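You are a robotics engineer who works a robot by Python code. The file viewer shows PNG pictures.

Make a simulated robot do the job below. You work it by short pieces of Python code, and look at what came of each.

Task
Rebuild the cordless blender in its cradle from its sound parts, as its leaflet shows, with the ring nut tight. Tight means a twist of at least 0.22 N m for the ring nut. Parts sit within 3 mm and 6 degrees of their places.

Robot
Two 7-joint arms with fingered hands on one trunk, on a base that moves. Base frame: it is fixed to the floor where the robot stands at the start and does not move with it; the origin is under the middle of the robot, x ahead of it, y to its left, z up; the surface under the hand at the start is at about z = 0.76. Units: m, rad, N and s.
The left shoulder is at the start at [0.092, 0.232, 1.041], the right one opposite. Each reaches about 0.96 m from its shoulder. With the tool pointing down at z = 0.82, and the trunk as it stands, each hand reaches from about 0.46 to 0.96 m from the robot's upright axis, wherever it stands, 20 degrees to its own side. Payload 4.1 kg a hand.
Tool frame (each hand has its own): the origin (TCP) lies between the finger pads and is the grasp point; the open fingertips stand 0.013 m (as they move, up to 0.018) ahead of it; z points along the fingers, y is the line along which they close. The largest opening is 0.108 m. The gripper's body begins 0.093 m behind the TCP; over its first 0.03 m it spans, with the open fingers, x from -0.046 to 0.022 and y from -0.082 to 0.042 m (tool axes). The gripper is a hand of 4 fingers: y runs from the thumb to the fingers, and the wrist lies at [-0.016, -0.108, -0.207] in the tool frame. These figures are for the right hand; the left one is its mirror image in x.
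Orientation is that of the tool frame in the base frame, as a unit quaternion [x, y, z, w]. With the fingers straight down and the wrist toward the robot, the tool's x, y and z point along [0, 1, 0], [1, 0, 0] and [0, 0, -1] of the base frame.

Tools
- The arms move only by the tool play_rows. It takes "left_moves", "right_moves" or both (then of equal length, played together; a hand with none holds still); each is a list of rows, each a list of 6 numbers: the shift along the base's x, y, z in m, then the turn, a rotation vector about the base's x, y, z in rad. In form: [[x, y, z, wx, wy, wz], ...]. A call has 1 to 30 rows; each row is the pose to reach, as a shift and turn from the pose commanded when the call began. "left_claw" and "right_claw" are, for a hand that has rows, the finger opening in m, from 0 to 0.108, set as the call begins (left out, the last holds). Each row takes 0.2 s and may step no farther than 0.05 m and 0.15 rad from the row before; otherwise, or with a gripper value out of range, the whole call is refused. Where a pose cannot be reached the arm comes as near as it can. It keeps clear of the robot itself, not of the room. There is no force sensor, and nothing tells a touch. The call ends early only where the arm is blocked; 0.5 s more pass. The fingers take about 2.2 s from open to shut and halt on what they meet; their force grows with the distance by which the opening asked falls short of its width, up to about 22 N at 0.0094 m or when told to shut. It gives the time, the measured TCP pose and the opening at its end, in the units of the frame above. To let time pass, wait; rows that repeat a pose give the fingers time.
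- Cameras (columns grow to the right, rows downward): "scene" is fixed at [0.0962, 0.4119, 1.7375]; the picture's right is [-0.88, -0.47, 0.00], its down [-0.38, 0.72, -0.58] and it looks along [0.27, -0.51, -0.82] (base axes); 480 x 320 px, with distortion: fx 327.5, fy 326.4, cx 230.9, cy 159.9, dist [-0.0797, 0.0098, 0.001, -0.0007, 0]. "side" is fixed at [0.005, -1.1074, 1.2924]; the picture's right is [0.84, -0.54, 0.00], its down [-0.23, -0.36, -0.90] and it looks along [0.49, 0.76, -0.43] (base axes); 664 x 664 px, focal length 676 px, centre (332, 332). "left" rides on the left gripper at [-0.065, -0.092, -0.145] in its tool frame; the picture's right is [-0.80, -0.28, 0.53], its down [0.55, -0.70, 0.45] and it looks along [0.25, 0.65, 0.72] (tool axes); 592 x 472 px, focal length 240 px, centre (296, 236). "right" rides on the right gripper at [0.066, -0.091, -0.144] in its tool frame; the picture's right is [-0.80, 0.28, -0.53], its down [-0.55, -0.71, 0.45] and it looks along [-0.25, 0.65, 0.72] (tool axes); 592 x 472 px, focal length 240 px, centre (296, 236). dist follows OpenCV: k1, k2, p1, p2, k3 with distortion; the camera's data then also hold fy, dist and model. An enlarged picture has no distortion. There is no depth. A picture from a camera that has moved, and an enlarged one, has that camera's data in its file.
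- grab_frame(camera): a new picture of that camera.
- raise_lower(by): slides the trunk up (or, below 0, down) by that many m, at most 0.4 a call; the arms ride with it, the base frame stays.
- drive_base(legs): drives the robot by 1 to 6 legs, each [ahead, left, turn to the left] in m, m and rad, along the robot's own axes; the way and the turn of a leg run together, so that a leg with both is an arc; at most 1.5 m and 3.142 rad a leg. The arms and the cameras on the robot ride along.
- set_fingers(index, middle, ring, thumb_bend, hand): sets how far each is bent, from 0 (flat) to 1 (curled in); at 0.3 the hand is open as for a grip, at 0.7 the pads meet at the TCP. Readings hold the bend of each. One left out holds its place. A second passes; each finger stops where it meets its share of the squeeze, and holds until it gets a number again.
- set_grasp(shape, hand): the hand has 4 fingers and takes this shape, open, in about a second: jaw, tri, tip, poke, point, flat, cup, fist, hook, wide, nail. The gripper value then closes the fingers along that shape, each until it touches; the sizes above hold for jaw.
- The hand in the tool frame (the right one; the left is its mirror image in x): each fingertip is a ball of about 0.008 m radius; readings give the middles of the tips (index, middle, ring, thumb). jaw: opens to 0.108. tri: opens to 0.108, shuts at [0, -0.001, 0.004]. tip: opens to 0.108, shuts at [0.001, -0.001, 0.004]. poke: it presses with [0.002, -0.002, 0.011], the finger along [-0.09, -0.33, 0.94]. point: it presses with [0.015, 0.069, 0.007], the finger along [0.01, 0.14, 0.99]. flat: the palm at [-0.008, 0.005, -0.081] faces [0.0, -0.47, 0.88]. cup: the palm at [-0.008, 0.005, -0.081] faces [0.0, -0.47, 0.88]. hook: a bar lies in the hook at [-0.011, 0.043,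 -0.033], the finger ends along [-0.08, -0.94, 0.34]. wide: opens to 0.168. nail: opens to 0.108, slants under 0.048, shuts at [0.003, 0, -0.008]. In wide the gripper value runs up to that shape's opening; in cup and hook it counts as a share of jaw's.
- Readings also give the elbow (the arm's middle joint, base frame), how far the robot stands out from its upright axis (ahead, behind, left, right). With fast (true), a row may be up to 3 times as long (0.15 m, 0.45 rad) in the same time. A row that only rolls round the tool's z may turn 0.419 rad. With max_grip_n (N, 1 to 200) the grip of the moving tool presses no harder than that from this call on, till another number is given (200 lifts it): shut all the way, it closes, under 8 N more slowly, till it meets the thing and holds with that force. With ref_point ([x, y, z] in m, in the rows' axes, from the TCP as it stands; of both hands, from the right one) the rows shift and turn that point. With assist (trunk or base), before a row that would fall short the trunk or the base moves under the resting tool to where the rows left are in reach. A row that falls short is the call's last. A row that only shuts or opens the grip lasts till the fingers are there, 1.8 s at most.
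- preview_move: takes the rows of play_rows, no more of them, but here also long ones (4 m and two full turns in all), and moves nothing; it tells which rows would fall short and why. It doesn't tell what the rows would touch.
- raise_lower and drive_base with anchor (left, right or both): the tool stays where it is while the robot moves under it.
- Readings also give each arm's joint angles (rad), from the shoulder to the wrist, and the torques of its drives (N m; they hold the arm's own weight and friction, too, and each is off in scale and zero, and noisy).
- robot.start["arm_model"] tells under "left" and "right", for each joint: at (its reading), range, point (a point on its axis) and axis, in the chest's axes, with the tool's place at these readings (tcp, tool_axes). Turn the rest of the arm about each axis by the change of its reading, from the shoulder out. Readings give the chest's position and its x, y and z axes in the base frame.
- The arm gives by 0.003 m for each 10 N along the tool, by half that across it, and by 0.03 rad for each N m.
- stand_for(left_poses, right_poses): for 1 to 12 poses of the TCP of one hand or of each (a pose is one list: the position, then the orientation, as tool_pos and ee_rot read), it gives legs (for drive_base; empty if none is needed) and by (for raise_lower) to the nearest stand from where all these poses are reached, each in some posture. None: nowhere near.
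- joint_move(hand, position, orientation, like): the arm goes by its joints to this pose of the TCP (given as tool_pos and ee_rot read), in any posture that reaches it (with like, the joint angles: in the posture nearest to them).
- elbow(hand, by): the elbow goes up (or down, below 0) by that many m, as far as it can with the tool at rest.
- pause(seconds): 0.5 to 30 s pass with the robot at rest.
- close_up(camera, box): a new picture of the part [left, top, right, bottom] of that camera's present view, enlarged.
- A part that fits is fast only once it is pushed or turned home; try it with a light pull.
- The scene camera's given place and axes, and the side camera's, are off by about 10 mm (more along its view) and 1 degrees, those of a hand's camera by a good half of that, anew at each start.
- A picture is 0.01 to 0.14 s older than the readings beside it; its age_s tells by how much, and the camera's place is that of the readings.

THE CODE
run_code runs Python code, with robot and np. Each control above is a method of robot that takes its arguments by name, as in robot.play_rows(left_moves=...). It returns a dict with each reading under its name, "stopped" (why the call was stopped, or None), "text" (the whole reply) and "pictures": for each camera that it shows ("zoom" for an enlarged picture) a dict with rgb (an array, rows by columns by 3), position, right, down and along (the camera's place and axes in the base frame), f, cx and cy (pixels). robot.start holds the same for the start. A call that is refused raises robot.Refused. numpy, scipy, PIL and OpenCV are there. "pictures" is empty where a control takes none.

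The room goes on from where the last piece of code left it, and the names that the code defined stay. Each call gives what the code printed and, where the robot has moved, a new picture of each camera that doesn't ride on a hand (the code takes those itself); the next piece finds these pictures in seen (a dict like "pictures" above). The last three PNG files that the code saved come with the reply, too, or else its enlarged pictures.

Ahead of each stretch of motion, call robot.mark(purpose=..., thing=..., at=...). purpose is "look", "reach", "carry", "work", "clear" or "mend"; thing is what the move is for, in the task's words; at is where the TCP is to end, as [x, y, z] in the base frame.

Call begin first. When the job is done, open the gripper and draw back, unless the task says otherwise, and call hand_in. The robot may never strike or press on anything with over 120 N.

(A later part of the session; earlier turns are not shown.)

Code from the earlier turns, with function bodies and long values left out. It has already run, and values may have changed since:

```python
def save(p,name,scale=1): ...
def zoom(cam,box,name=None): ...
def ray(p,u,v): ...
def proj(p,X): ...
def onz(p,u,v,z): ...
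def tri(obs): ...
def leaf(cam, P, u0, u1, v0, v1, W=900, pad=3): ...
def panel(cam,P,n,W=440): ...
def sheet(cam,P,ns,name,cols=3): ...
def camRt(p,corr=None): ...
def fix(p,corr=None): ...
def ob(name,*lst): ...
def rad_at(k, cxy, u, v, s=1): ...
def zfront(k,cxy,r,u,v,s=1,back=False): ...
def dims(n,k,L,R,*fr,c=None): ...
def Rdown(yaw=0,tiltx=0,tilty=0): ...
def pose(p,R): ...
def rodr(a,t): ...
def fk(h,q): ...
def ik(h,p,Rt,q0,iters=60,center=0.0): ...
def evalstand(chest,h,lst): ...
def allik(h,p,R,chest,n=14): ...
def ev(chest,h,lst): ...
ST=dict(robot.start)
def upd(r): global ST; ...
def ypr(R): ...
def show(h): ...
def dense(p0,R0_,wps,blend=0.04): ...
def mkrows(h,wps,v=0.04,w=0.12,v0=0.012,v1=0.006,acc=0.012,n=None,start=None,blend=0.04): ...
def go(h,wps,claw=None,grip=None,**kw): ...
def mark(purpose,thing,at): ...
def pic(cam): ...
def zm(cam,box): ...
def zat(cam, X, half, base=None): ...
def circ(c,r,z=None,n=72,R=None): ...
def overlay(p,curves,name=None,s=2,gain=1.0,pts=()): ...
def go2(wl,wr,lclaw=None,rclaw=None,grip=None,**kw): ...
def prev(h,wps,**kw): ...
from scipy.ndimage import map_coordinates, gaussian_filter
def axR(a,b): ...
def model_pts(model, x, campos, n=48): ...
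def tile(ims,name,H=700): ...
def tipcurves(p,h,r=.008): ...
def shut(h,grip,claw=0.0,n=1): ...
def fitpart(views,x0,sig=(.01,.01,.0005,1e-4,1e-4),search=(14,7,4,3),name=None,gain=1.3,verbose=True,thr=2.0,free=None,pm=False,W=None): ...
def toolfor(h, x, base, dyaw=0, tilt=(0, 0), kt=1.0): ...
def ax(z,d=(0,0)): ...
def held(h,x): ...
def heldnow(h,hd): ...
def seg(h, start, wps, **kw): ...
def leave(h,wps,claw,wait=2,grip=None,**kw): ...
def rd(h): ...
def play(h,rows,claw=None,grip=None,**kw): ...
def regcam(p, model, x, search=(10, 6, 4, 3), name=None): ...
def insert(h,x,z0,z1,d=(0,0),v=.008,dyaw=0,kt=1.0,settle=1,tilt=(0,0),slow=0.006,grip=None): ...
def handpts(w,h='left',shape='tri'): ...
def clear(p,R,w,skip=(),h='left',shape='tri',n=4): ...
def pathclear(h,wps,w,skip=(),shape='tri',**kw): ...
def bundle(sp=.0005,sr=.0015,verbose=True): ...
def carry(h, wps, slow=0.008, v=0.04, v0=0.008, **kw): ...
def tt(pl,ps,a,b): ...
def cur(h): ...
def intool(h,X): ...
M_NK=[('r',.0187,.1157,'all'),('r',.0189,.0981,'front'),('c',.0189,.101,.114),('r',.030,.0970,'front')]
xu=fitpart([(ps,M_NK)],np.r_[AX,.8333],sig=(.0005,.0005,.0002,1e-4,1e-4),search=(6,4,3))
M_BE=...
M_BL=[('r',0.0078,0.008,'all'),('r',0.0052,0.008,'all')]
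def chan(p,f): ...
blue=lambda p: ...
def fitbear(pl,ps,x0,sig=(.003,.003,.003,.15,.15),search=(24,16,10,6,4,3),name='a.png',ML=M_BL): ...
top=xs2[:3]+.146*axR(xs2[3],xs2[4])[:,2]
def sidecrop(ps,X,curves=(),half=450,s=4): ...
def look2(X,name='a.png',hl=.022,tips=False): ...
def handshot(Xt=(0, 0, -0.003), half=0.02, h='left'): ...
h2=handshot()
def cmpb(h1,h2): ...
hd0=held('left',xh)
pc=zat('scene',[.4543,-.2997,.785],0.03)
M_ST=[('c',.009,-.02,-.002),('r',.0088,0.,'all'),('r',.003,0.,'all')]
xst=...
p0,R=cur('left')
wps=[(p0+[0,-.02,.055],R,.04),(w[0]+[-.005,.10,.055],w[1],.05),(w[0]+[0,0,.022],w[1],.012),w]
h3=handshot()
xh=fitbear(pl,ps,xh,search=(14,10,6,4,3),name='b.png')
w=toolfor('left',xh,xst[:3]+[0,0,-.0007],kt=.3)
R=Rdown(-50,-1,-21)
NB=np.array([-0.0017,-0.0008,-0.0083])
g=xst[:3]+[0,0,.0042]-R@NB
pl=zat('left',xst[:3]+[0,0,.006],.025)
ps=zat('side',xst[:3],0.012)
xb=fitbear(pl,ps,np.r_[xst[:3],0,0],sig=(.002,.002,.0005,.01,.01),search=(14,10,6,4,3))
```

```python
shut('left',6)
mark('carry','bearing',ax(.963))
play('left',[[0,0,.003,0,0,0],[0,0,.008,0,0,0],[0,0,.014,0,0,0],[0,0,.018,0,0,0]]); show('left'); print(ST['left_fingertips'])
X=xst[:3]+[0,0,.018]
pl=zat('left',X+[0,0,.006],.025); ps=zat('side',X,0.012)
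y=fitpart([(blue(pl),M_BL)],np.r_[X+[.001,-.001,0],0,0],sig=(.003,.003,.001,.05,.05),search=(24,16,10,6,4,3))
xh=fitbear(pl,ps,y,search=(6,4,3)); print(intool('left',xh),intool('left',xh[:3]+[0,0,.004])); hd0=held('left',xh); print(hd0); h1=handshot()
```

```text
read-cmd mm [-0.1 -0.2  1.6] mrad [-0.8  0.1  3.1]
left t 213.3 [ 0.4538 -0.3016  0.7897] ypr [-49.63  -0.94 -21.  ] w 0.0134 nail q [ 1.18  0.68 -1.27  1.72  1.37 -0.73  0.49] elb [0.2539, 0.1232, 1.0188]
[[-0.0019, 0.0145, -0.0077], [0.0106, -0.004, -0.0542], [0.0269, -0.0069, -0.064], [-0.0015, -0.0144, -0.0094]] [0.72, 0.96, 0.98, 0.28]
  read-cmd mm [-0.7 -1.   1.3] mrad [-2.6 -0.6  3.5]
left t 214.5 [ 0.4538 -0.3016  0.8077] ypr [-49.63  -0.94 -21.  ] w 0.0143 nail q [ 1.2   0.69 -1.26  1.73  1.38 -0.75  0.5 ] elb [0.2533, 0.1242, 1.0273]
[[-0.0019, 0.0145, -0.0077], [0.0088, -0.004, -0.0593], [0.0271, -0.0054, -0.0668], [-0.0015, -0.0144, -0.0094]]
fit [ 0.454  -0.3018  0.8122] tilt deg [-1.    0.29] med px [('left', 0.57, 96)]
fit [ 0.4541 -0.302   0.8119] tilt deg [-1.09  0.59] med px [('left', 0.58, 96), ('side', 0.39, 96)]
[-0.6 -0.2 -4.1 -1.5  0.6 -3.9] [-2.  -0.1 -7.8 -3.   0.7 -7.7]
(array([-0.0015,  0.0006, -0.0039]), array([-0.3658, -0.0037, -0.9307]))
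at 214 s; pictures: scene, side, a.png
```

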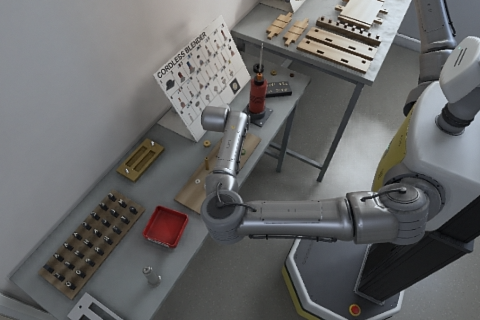

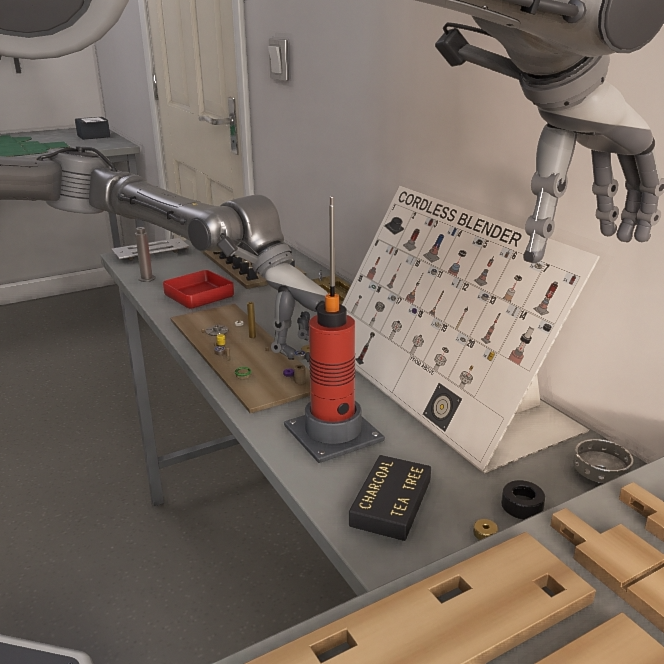

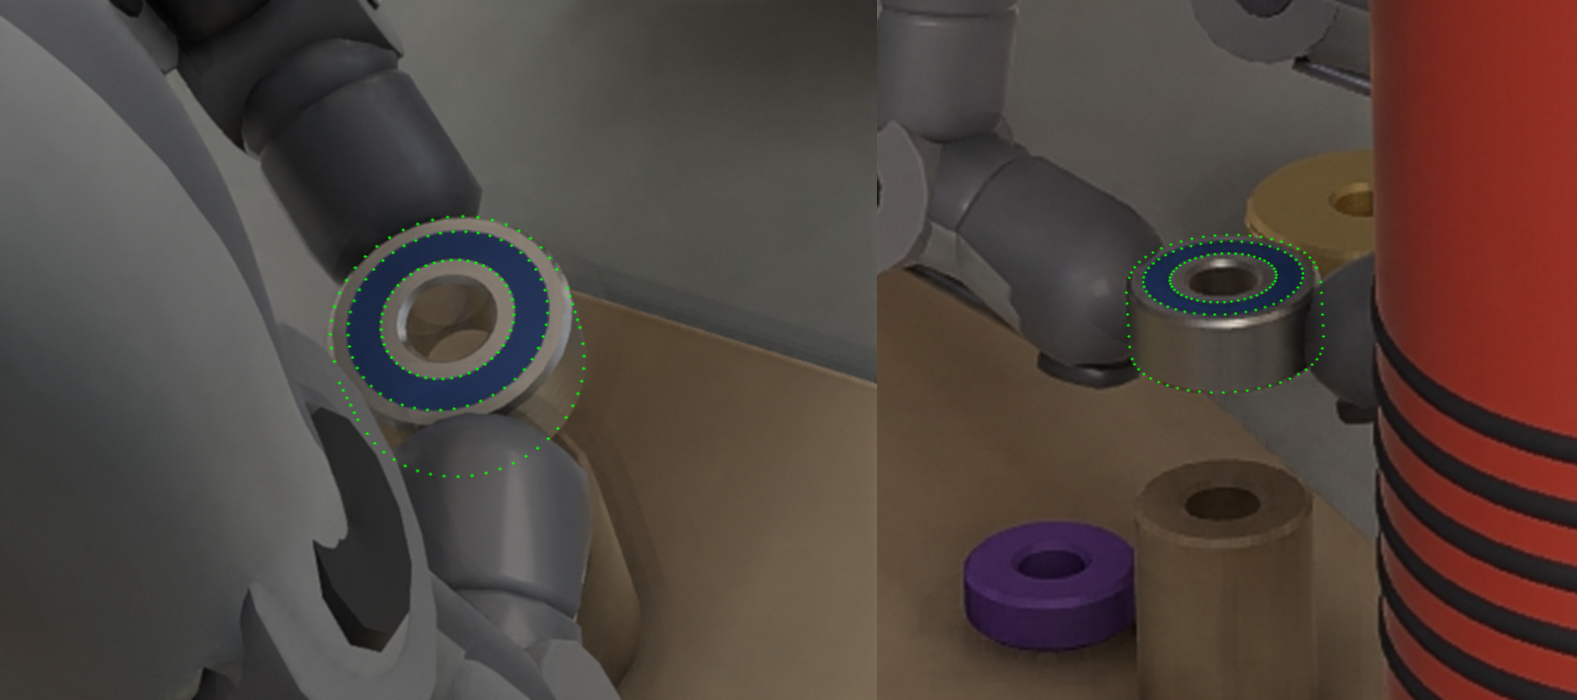

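```python
p0,R=cur('left')
w=toolfor('left',xh,np.r_[top[:2],1.104])
wps=[(np.r_[p0[0]-.01,-.33,w[0][2]+.014],w[1],.08),(w[0]+[0,0,.014],w[1],.008),w]
pathclear('left',wps,.014,shape='nail',skip=('stand',))
carry('left',wps,slow=.005,v=.04)
h2=handshot(); cmpb(h1,h2)
xh=heldnow('left',hd0)
pl=zat('left',xh[:3],0.025); ps=zat('side',xh[:3],0.012)
y=fitpart([(blue(pl),M_BL)],xh,sig=(.003,.003,.001,.05,.05),search=(24,16,10,6,4,3))
xh=fitbear(pl,ps,y,search=(10,6,4,3)); print(intool('left',xh),ST['left_fingertips'])
```

```text
path clearance (2, 'shaftin', array([ 0.428, -0.437,  1.102]))
  read-cmd mm [-0.7 -2.   0.3] mrad [ 0.2 -0.2 -4.6]
left t 218.3 [ 0.4284 -0.437   1.0998] ypr [-49.63   0.21 -21.45] w 0.0143 nail q [ 1.73  0.52 -1.09  1.55  1.7  -1.06  0.7 ] elb [0.2848, 0.005, 1.2089]
[[ 283.9  183.5 7085.   352.   122. ]
 [ 282.8  179.8 7318.   352.   118. ]]
fit [ 0.43   -0.4377  1.1041] tilt deg [0.23 0.25] med px [('left', 1.73, 51)]
fit [ 0.4302 -0.437   1.1047] tilt deg [ 0.79 -1.24] med px [('left', 2.27, 55), ('side', 0.1, 96)]
[ 0.7 -0.4 -6.4 -0.5  1.1 -5.1] [[-0.002, 0.0159, -0.0073], [0.0097, -0.0042, -0.0579], [0.0269, -0.0064, -0.066], [-0.0015, -0.0144, -0.0094]]
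at 218 s; pictures: scene, side, a.png
```

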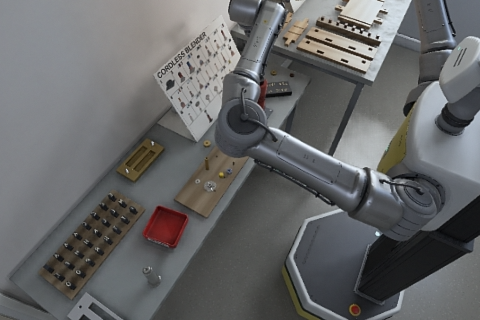

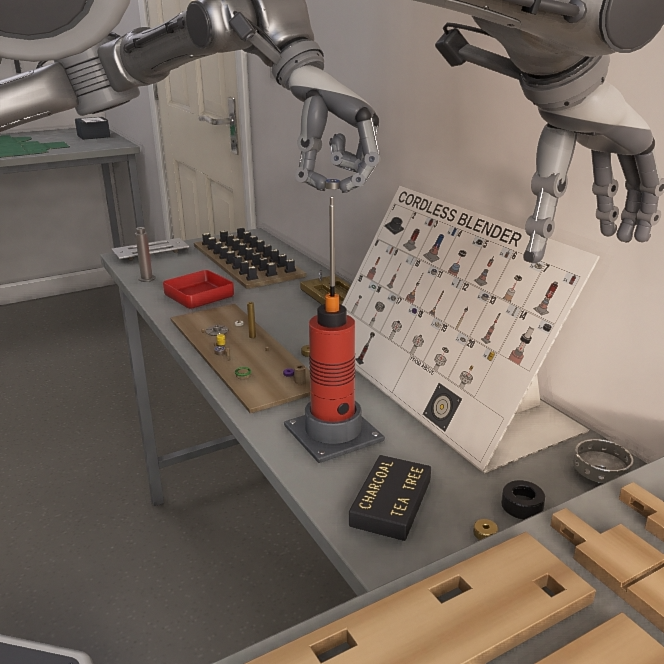

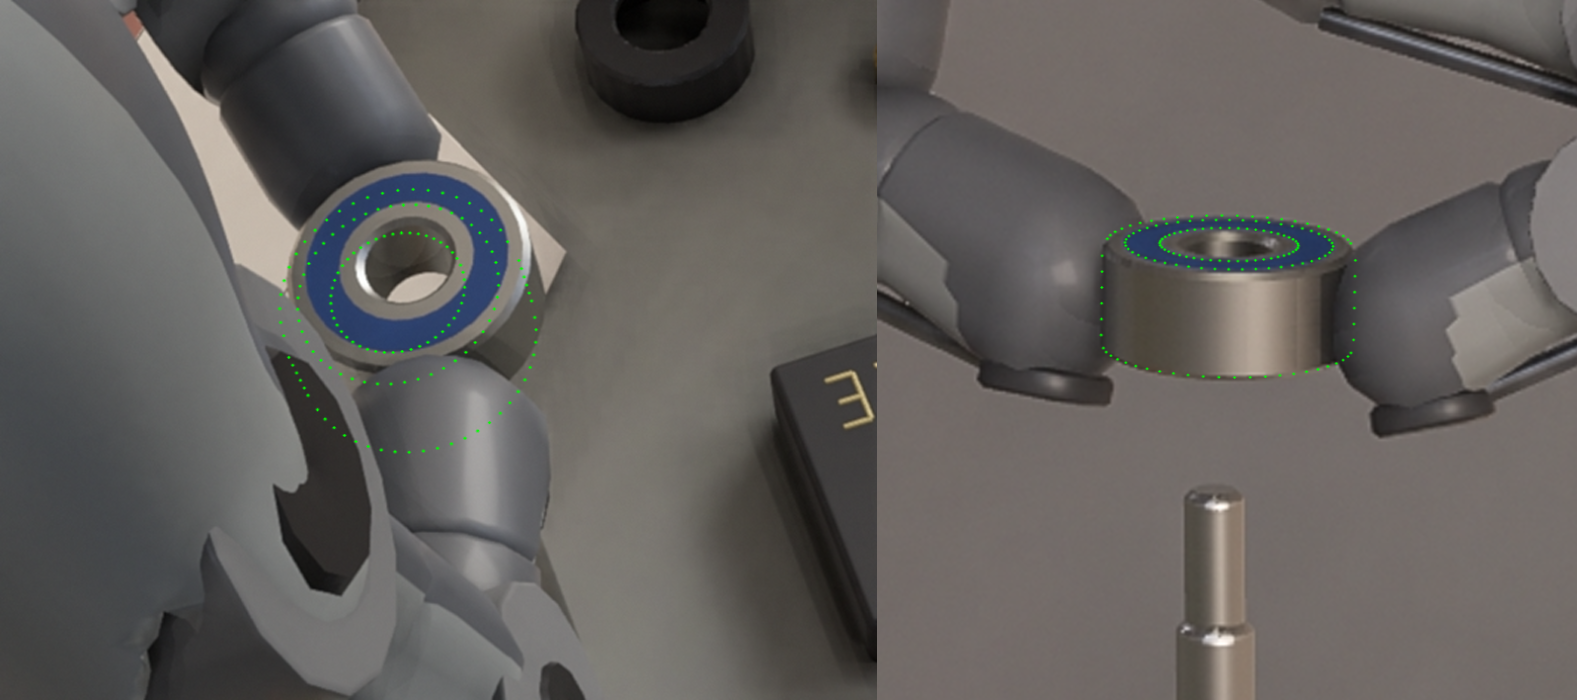

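```python
def ringinit(p,x,r0,r1,z,f,rng=60):
    # best image shift of a coloured annulus; returns image point of its middle
    im=gaussian_filter(f(p)['rgb'][...,0].astype(float),1); q=fix(p); A=axR(x[3],x[4]); c=x[:3]+A[:,2]*z
    ring=lambda r:proj(q,circ(c,r,n=48,R=A))
    pos=np.vstack([ring(r0+(r1-r0)*k) for k in (.2,.5,.8)]); neg=np.vstack([ring(r0*.88),ring(r1*1.1)])
    S_=np.array([(a,b) for a in range(-rng,rng+1,2) for b in range(-rng,rng+1,2)])
    sm=lambda P:map_coordinates(im,[(P[None,:,1]+S_[:,1:2]-.5),(P[None,:,0]+S_[:,0:1]-.5)],order=1,mode='nearest').mean(1)
    s=S_[np.argmax(sm(pos)-sm(neg))]; return proj(q,c)+s
def fitring(pl,ps,x0,r0=.0052,r1=.0078,z=.008,f=blue,sig=(.003,.003,.003,.1,.1),M=None,name='a.png',draw=None):
    x0=np.array(x0,float); X,e=tri([(fix(p),*ringinit(p,x0,r0,r1,z,f)) for p in (pl,ps)]); print('  tri err',e)
    x1=np.r_[X-axR(x0[3],x0[4])[:,2]*z,x0[3:]]; M=M or [('r',r1,z,'all'),('r',r0,z,'all')]
    y=fitpart([(f(pl),M),(f(ps),M)],x1,sig=sig,search=(6,4,3))
    cv_=lambda p:[model_pts(draw or M_BE,y,fix(p)['position'])[0]]
    tile([overlay(pl,cv_(pl),s=1.5),sidecrop(ps,y[:3],cv_(ps),half=500,s=3)],name); return y
xh=fitring(pl,ps,heldnow('left',hd0)); print(intool('left',xh))
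P=pic('left'); overlay(P,[np.linspace(ax(.95),ax(1.094),30),circ(ax(.931),.03),circ(ax(.80),.039)],'b.png',s=2)
```

```text
tri err [array([4. , 4.5]), array([ 2.9, -1.8])]
fit [ 0.4306 -0.4395  1.1052] tilt deg [-0.63 -0.88] med px [('left', 0.42, 96), ('side', 1.33, 90)]
[-0.7  1.8 -6.4 -1.9  3.3 -5.1]
at 218 s; pictures: a.png, b.png
```

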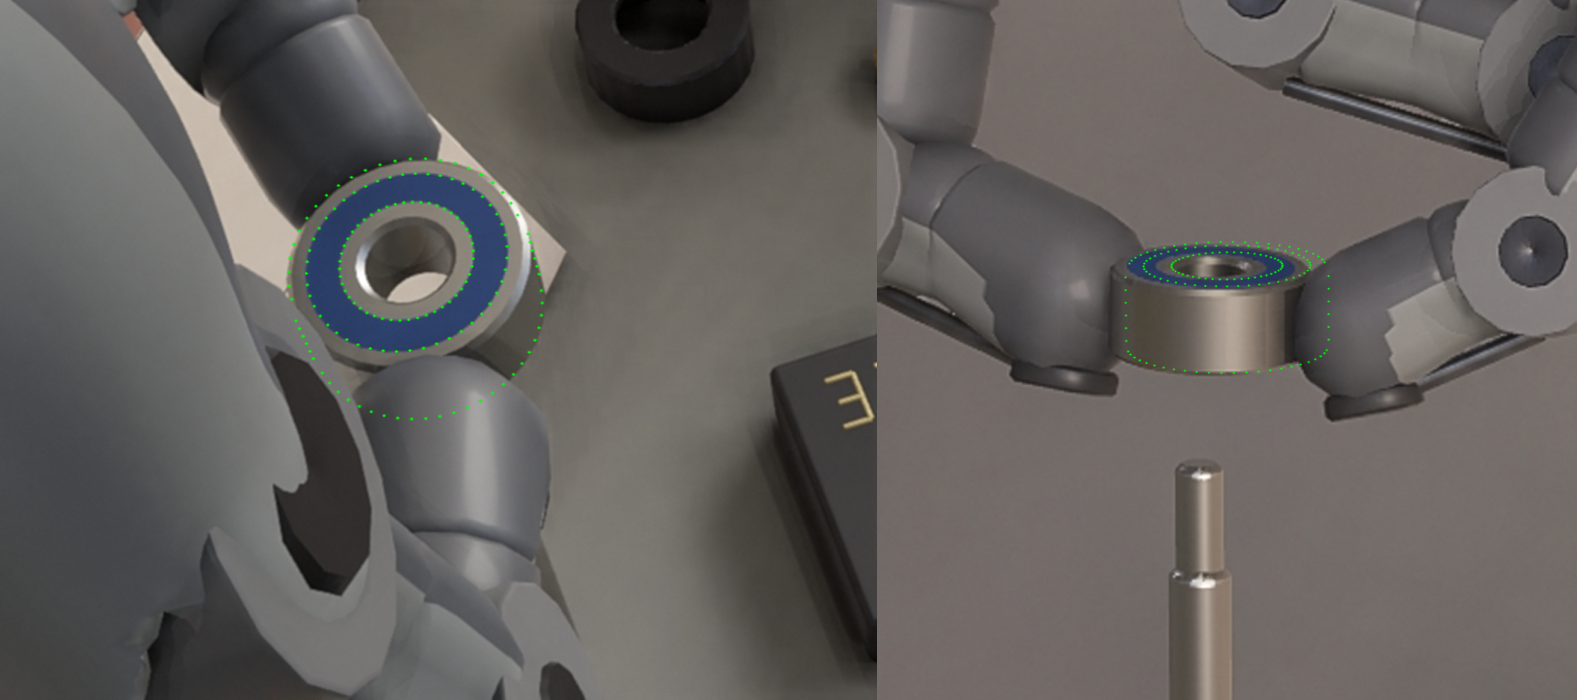

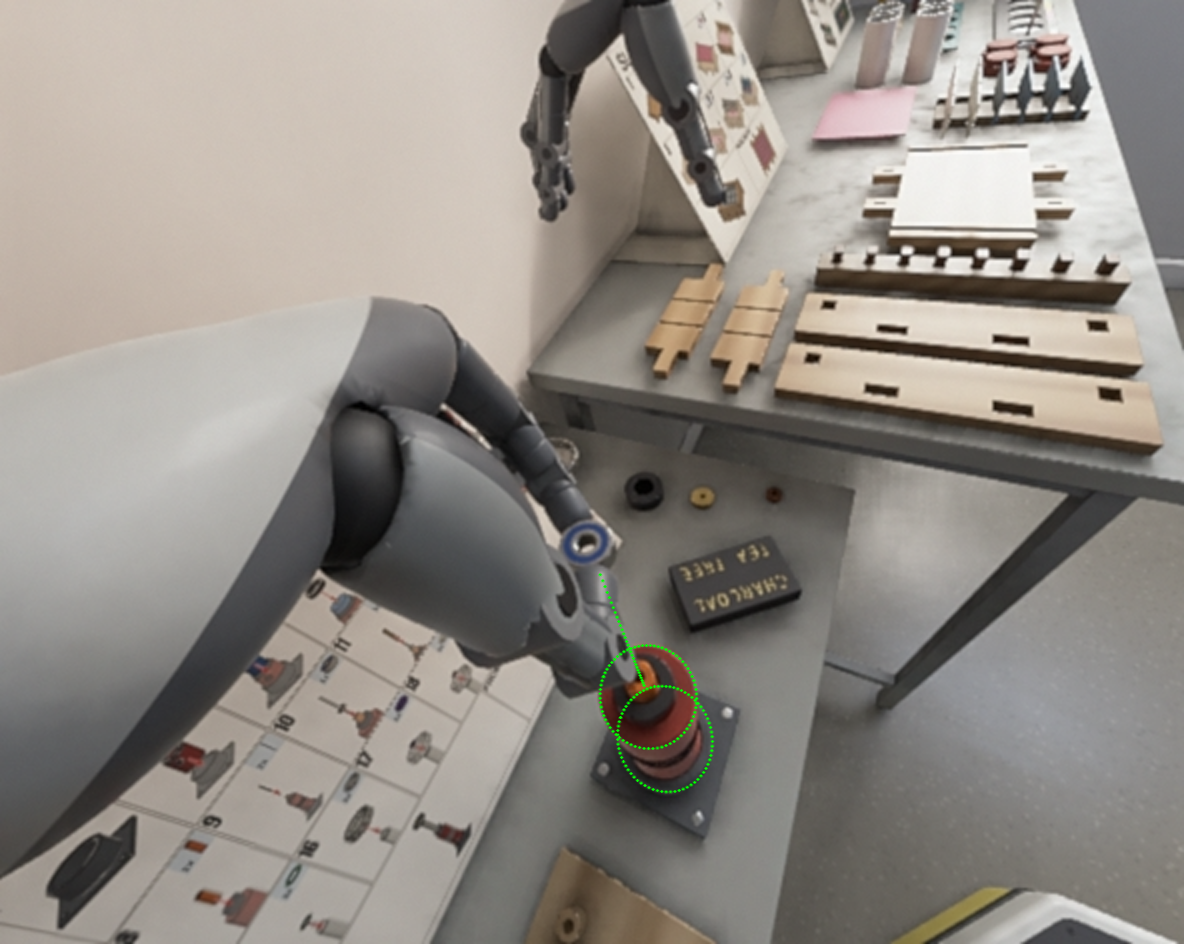

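```python
def reg(pl,h='left',model=None,half=.045,name='b.png'):
    pn=zat(h,ax(.94),half); o=np.array(pn['position'])
    regcam(pn,model or [('r',.0187,.1157,(-180,60)),('r',.03,.0977,(-180,60)),('r',.0083,.1339,(-180,30))],xu,search=(8,5,3),name=name)
    pl['position']=np.array(pl['position'])+(np.array(pn['position'])-o); return pn
print(M_NK)
pl=zat('left',xh[:3],0.025); pn=reg(pl,model=[('r',.0187,.1157,'all'),('r',.0297,.0977,'all'),('r',.0083,.1339,'all')])
xh=fitring(pl,ps,heldnow('left',hd0)); print(intool('left',xh))
M_TIP=[('c',.00215,-.009,-.001),('r',.002,-.0002,'back'),('c',.0029,-.02,-.011)]
xt=fitpart([(ps,M_TIP)],np.r_[top,0,0],sig=(.0005,.0005,.001,1e-4,1e-4),search=(6,4,3)); print(xh[:3]-xt[:3])
```

```text
[('r', 0.0187, 0.1157, 'all'), ('r', 0.0189, 0.0981, 'front'), ('c', 0.0189, 0.101, 0.114), ('r', 0.03, 0.097, 'front')]
  cam shift mm [-0.79 -0.51 -2.06]
  tri err [array([-0.7, -0.8]), array([-0.5,  0.3])]
fit [ 0.4287 -0.439   1.1052] tilt deg [ 1.08 -1.43] med px [('left', 0.42, 96), ('side', 0.19, 96)]
[-1.7  0.2 -6.  -2.9  1.7 -4.7]
fit [ 0.4287 -0.4375  1.0932] tilt deg [0. 0.] med px [('side', 0.54, 50)]
[ 0.     -0.0015  0.012 ]
at 218 s; pictures: b.png, a.png
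```

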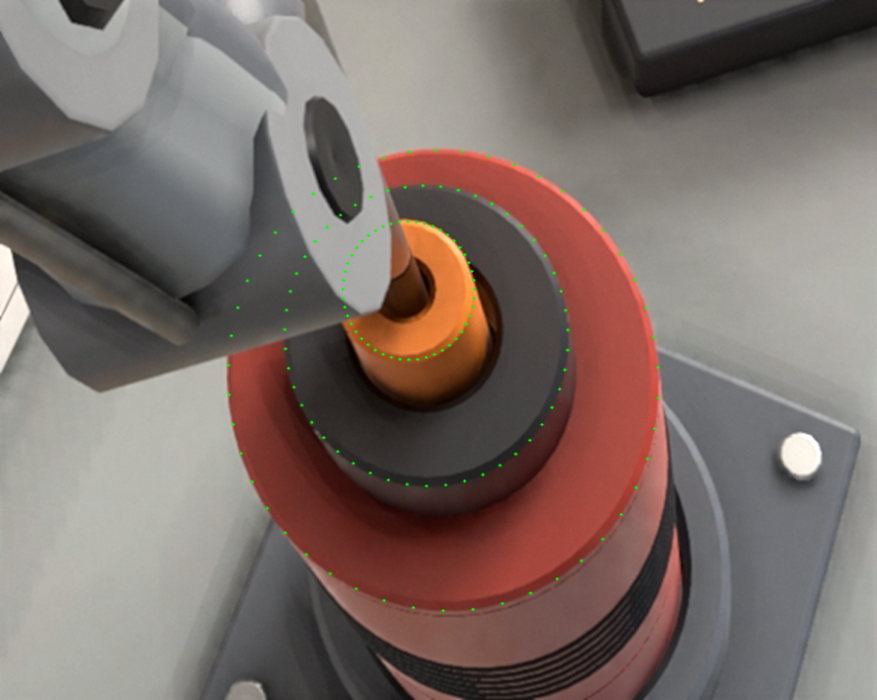

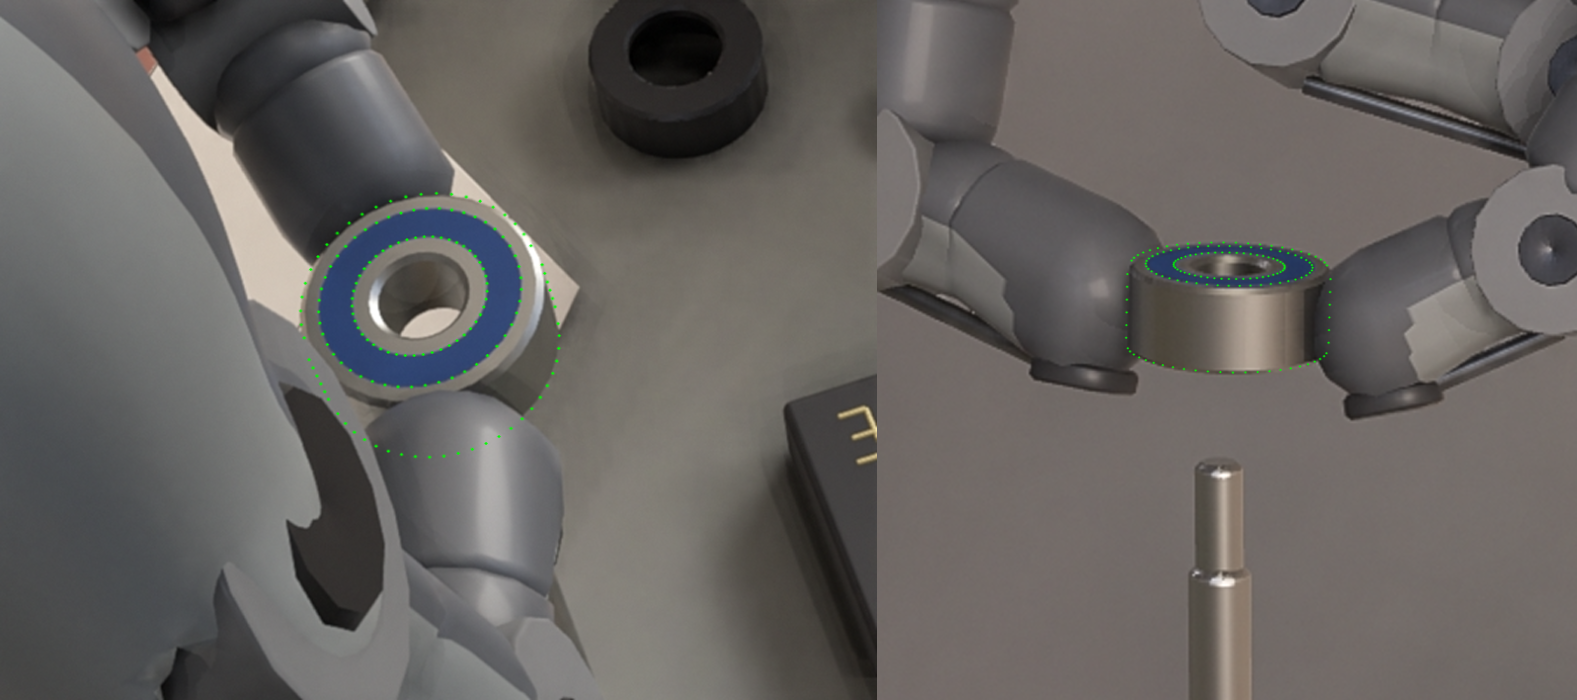

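```python
w=toolfor('left',xh,np.r_[xt[:2],1.0958],kt=.7); hd0=held('left',xh)
go('left',[w],v=.0025,v0=.0025,v1=.002)
xh=heldnow('left',hd0)
M_RG=[('r',.0187,.1157,'all'),('r',.0297,.0977,'all'),('r',.0083,.1339,'all')]
pl=zat('left',xh[:3]+[0,0,.006],0.025); ps=zat('side',xh[:3],0.012); pn=reg(pl,model=M_RG,name=None)
xh=fitring(pl,ps,xh); print(xh[:3]-xt[:3])
```

```text
read-cmd mm [-0.1 -0.9  1.7] mrad [ 1.1  4.7 -5. ]
left t 219.6 [ 0.4284 -0.4356  1.0903] ypr [-49.62  -1.04 -21.53] w 0.0143 nail q [ 1.7   0.54 -1.1   1.59  1.67 -1.03  0.71] elb [0.2822, 0.0151, 1.1993]
  cam shift mm [ 0.44 -0.83 -1.38]
  tri err [array([-0.6, -0.7]), array([-0.4,  0.3])]
fit [ 0.4282 -0.4364  1.0959] tilt deg [ 0.89 -0.68] med px [('left', 0.52, 96), ('side', 0.31, 96)]
[-0.0006  0.0011  0.0026]
at 220 s; pictures: scene, side, a.png
```

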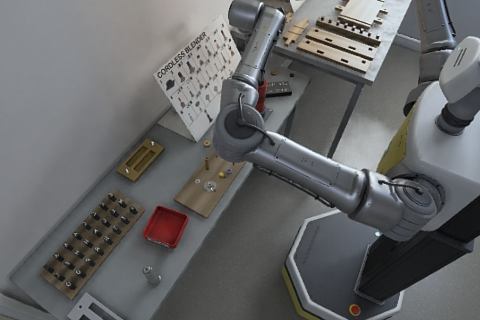

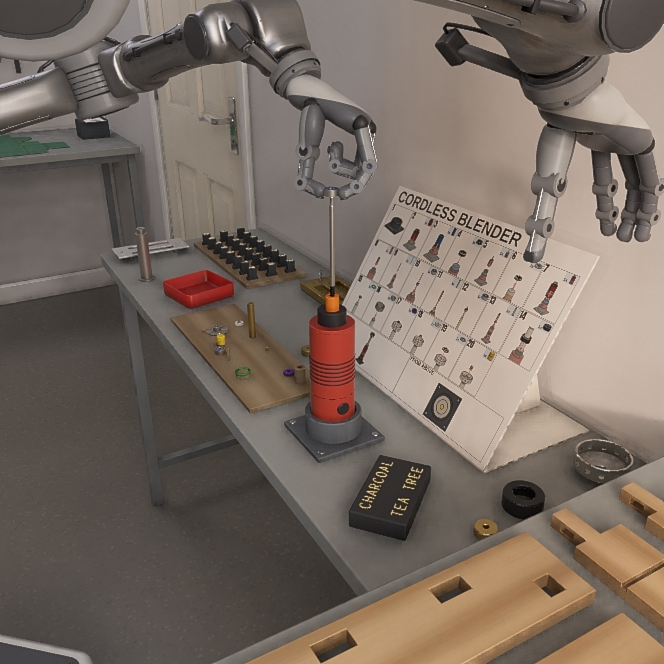

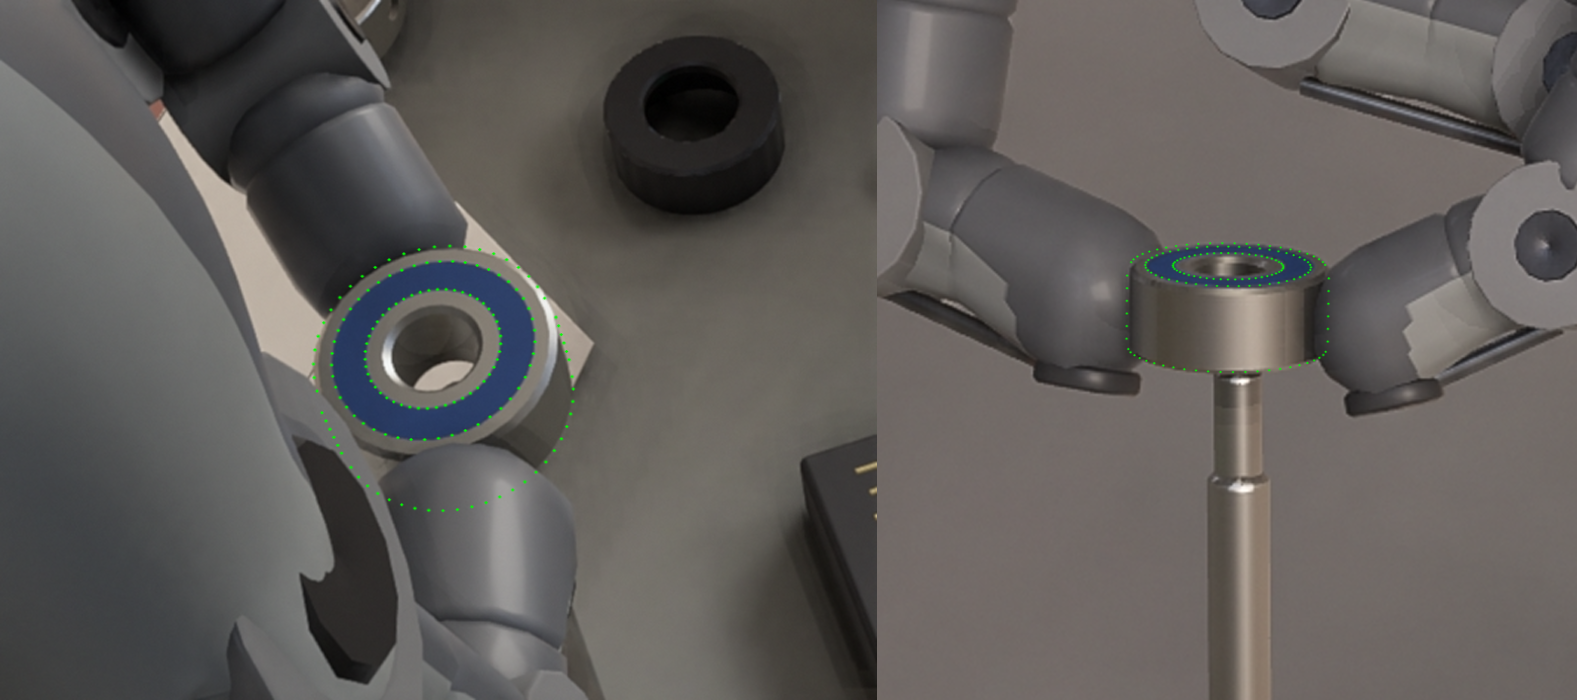

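```python
p0,R=cur('left'); d=[.0005,-.0007]
play('left',[[d[0],d[1],z,0,0,0] for z in (-.0003,-.001,-.0025,-.0045,-.0065,-.0085,-.010)]); show('left')
xh=heldnow('left',hd0)
pl=zat('left',xh[:3]+[0,0,.006],0.025); ps=zat('side',xh[:3],0.012); pn=reg(pl,model=M_RG,name=None)
xh=fitring(pl,ps,xh); print(xh[:3]-xt[:3])
```

```text
read-cmd mm [-0.7 -0.7  0.4] mrad [ 1.1  4.7 -5. ]
left t 221.5 [ 0.4289 -0.4363  1.0803] ypr [-49.62  -1.04 -21.53] w 0.0138 nail q [ 1.69  0.53 -1.1   1.6   1.66 -1.02  0.71] elb [0.2853, 0.0152, 1.1943]
  cam shift mm [-1.13 -0.36 -1.36]
  tri err [array([-1. , -1.1]), array([-0.7,  0.5])]
fit [ 0.4282 -0.438   1.085 ] tilt deg [ 1.4  -1.48] med px [('left', 0.49, 96), ('side', 0.57, 91)]
[-0.0005 -0.0005 -0.0082]
at 221 s; pictures: scene, side, a.png
```

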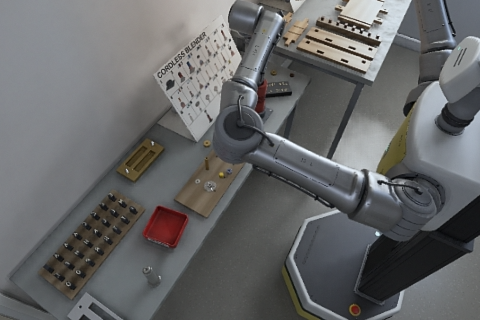

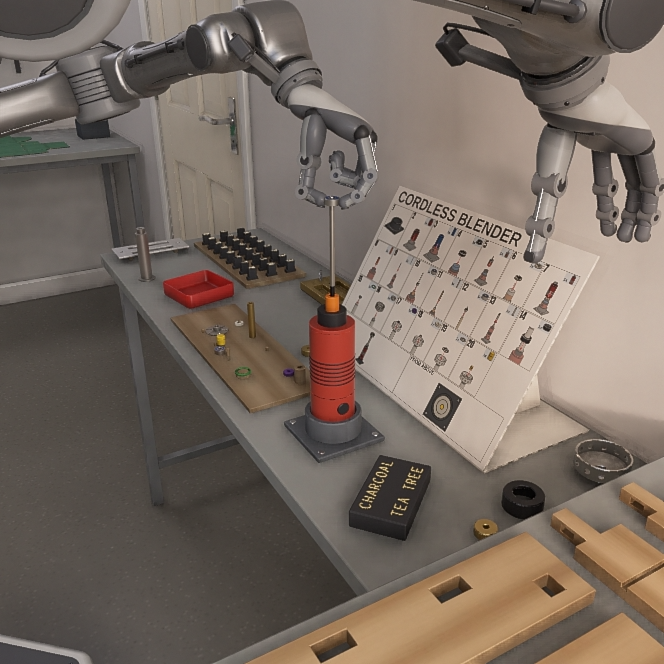

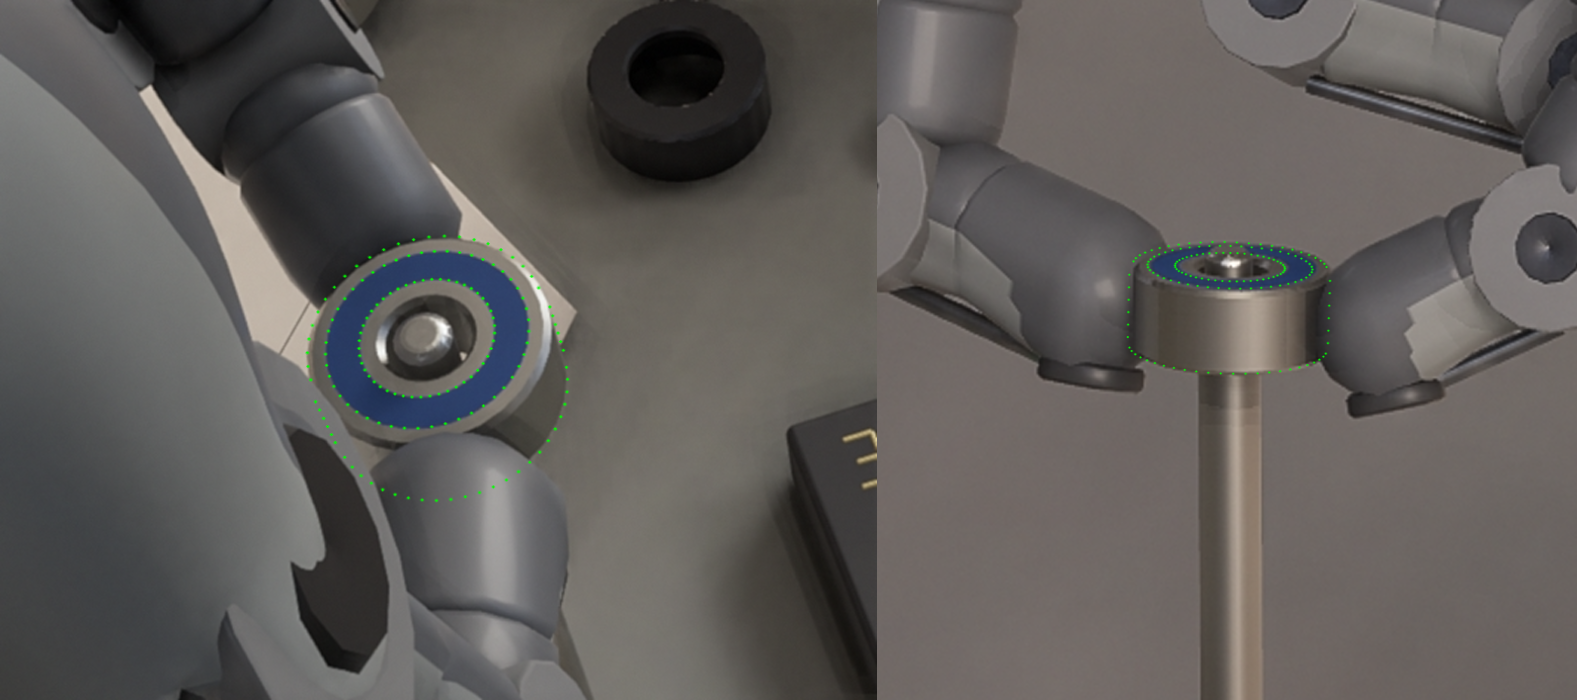

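```python
hd0=held('left',xh)
w1=toolfor('left',xh,[.4286,-.4376,1.077],kt=.4); w2=toolfor('left',xh,[.4286,-.4376,1.018],kt=.4)
rows=mkrows('left',[w1],v=.002,v0=.002,v1=.002)+seg('left',w1,[w2],v=.010,v0=.003,v1=.003,acc=.003)
play('left',rows); show('left'); print(ST['left_joint torques'])
xh=heldnow('left',hd0)
pl=zat('left',xh[:3]+[0,0,.03],0.06); ps=zat('side',xh[:3]+[0,0,.02],0.075)
tile([pl['rgb'],ps['rgb']],'a.png')
```

```text
read-cmd mm [-0.9 -0.5  1. ] mrad [ 1.6  0.  -4.4]
left t 224.6 [ 0.4294 -0.436   1.0133] ypr [-49.62  -1.85 -21.48] w 0.0139 nail q [ 1.59  0.53 -1.18  1.67  1.53 -0.92  0.75] elb [0.2873, 0.0244, 1.1557]
[33.39, 11.66, 7.43, -0.03, -1.34, 1.48, -0.38]
at 225 s; pictures: scene, side, a.png
```

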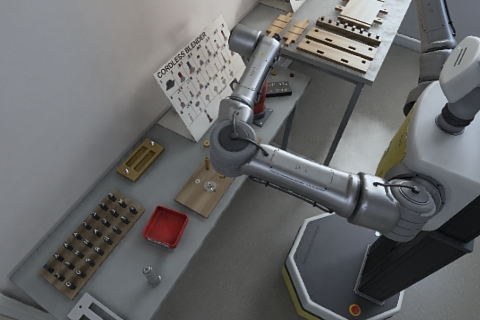

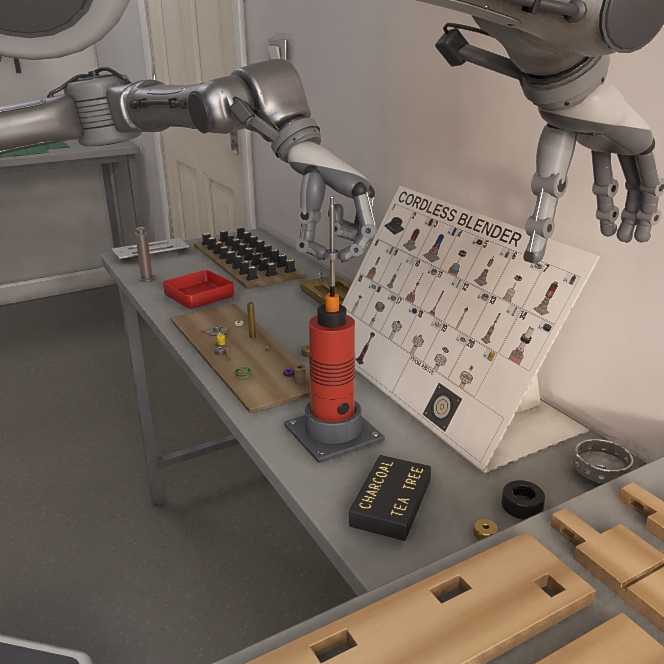

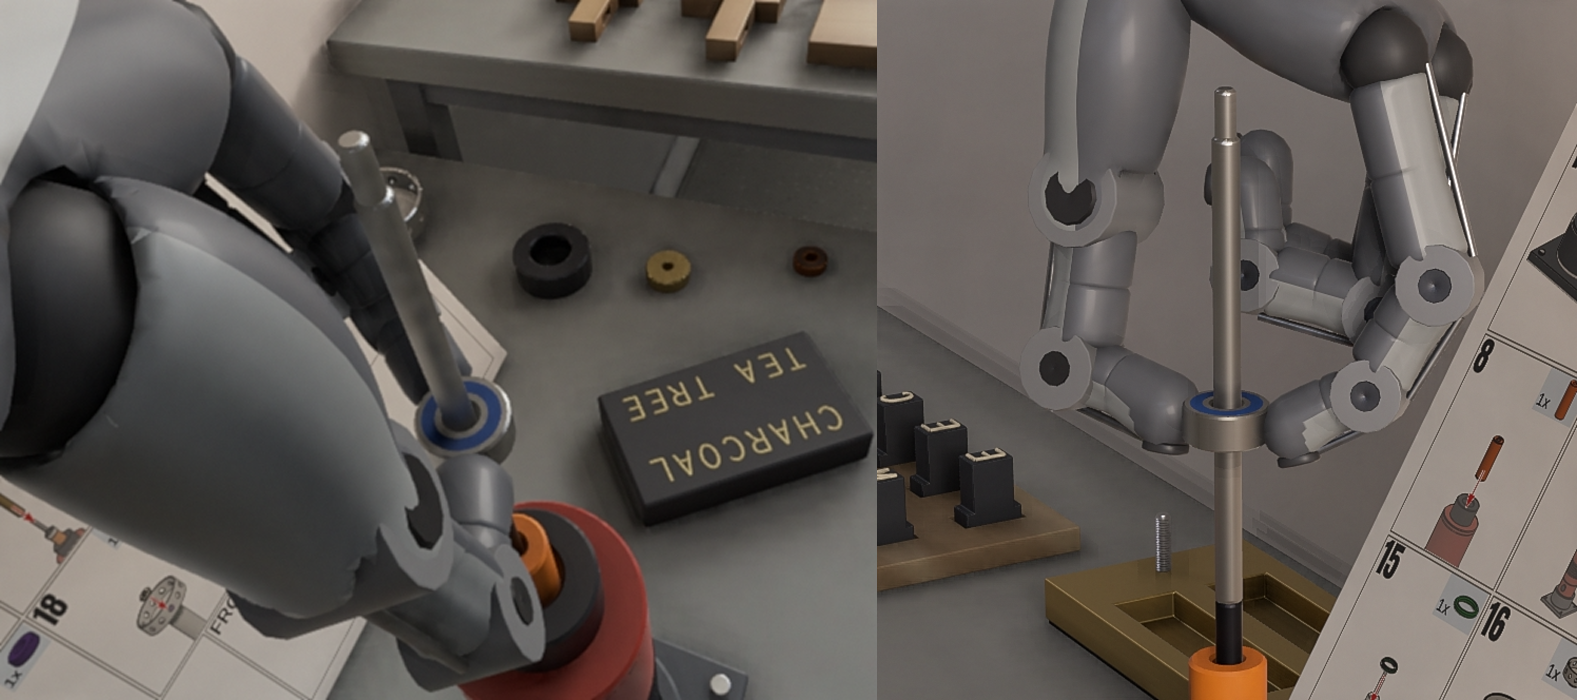

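```python
w1=toolfor('left',xh,[.4286,-.4376,.975],kt=0); w2=toolfor('left',xh,[.4286,-.4376,.9672],kt=0)
rows=mkrows('left',[w1],v=.009,v0=.004,v1=.002,acc=.003)+seg('left',w1,[w2],v=.002,v0=.002,v1=.002)
play('left',rows); show('left'); print(ST['left_joint torques'])
xh=heldnow('left',hd0)
pl=zat('left',xh[:3]+[0,0,.006],0.03); ps=zat('side',xh[:3],0.012)
xb=fitring(pl,ps,xh,name='b.png')
tile([pl['rgb'],sidecrop(ps,xh[:3],half=700)],'a.png')
```

```text
read-cmd mm [0.1 0.6 1.4] mrad [ 1.6  0.  -4.4]
left t 227.3 [ 0.4294 -0.436   0.9625] ypr [-49.62  -1.85 -21.48] w 0.0137 nail q [ 1.52  0.51 -1.22  1.68  1.44 -0.87  0.77] elb [0.2903, 0.0284, 1.1226]
[33.11, 10.67, 6.33, 0.94, -1.48, 1.52, -0.41]
  tri err [array([5.4, 5.1]), array([ 3.7, -2.4])]
fit [ 0.4304 -0.4394  0.9684] tilt deg [-1.7   0.15] med px [('left', 0.53, 83), ('side', 1.77, 72)]
at 227 s; pictures: scene, side, b.png, a.png
```

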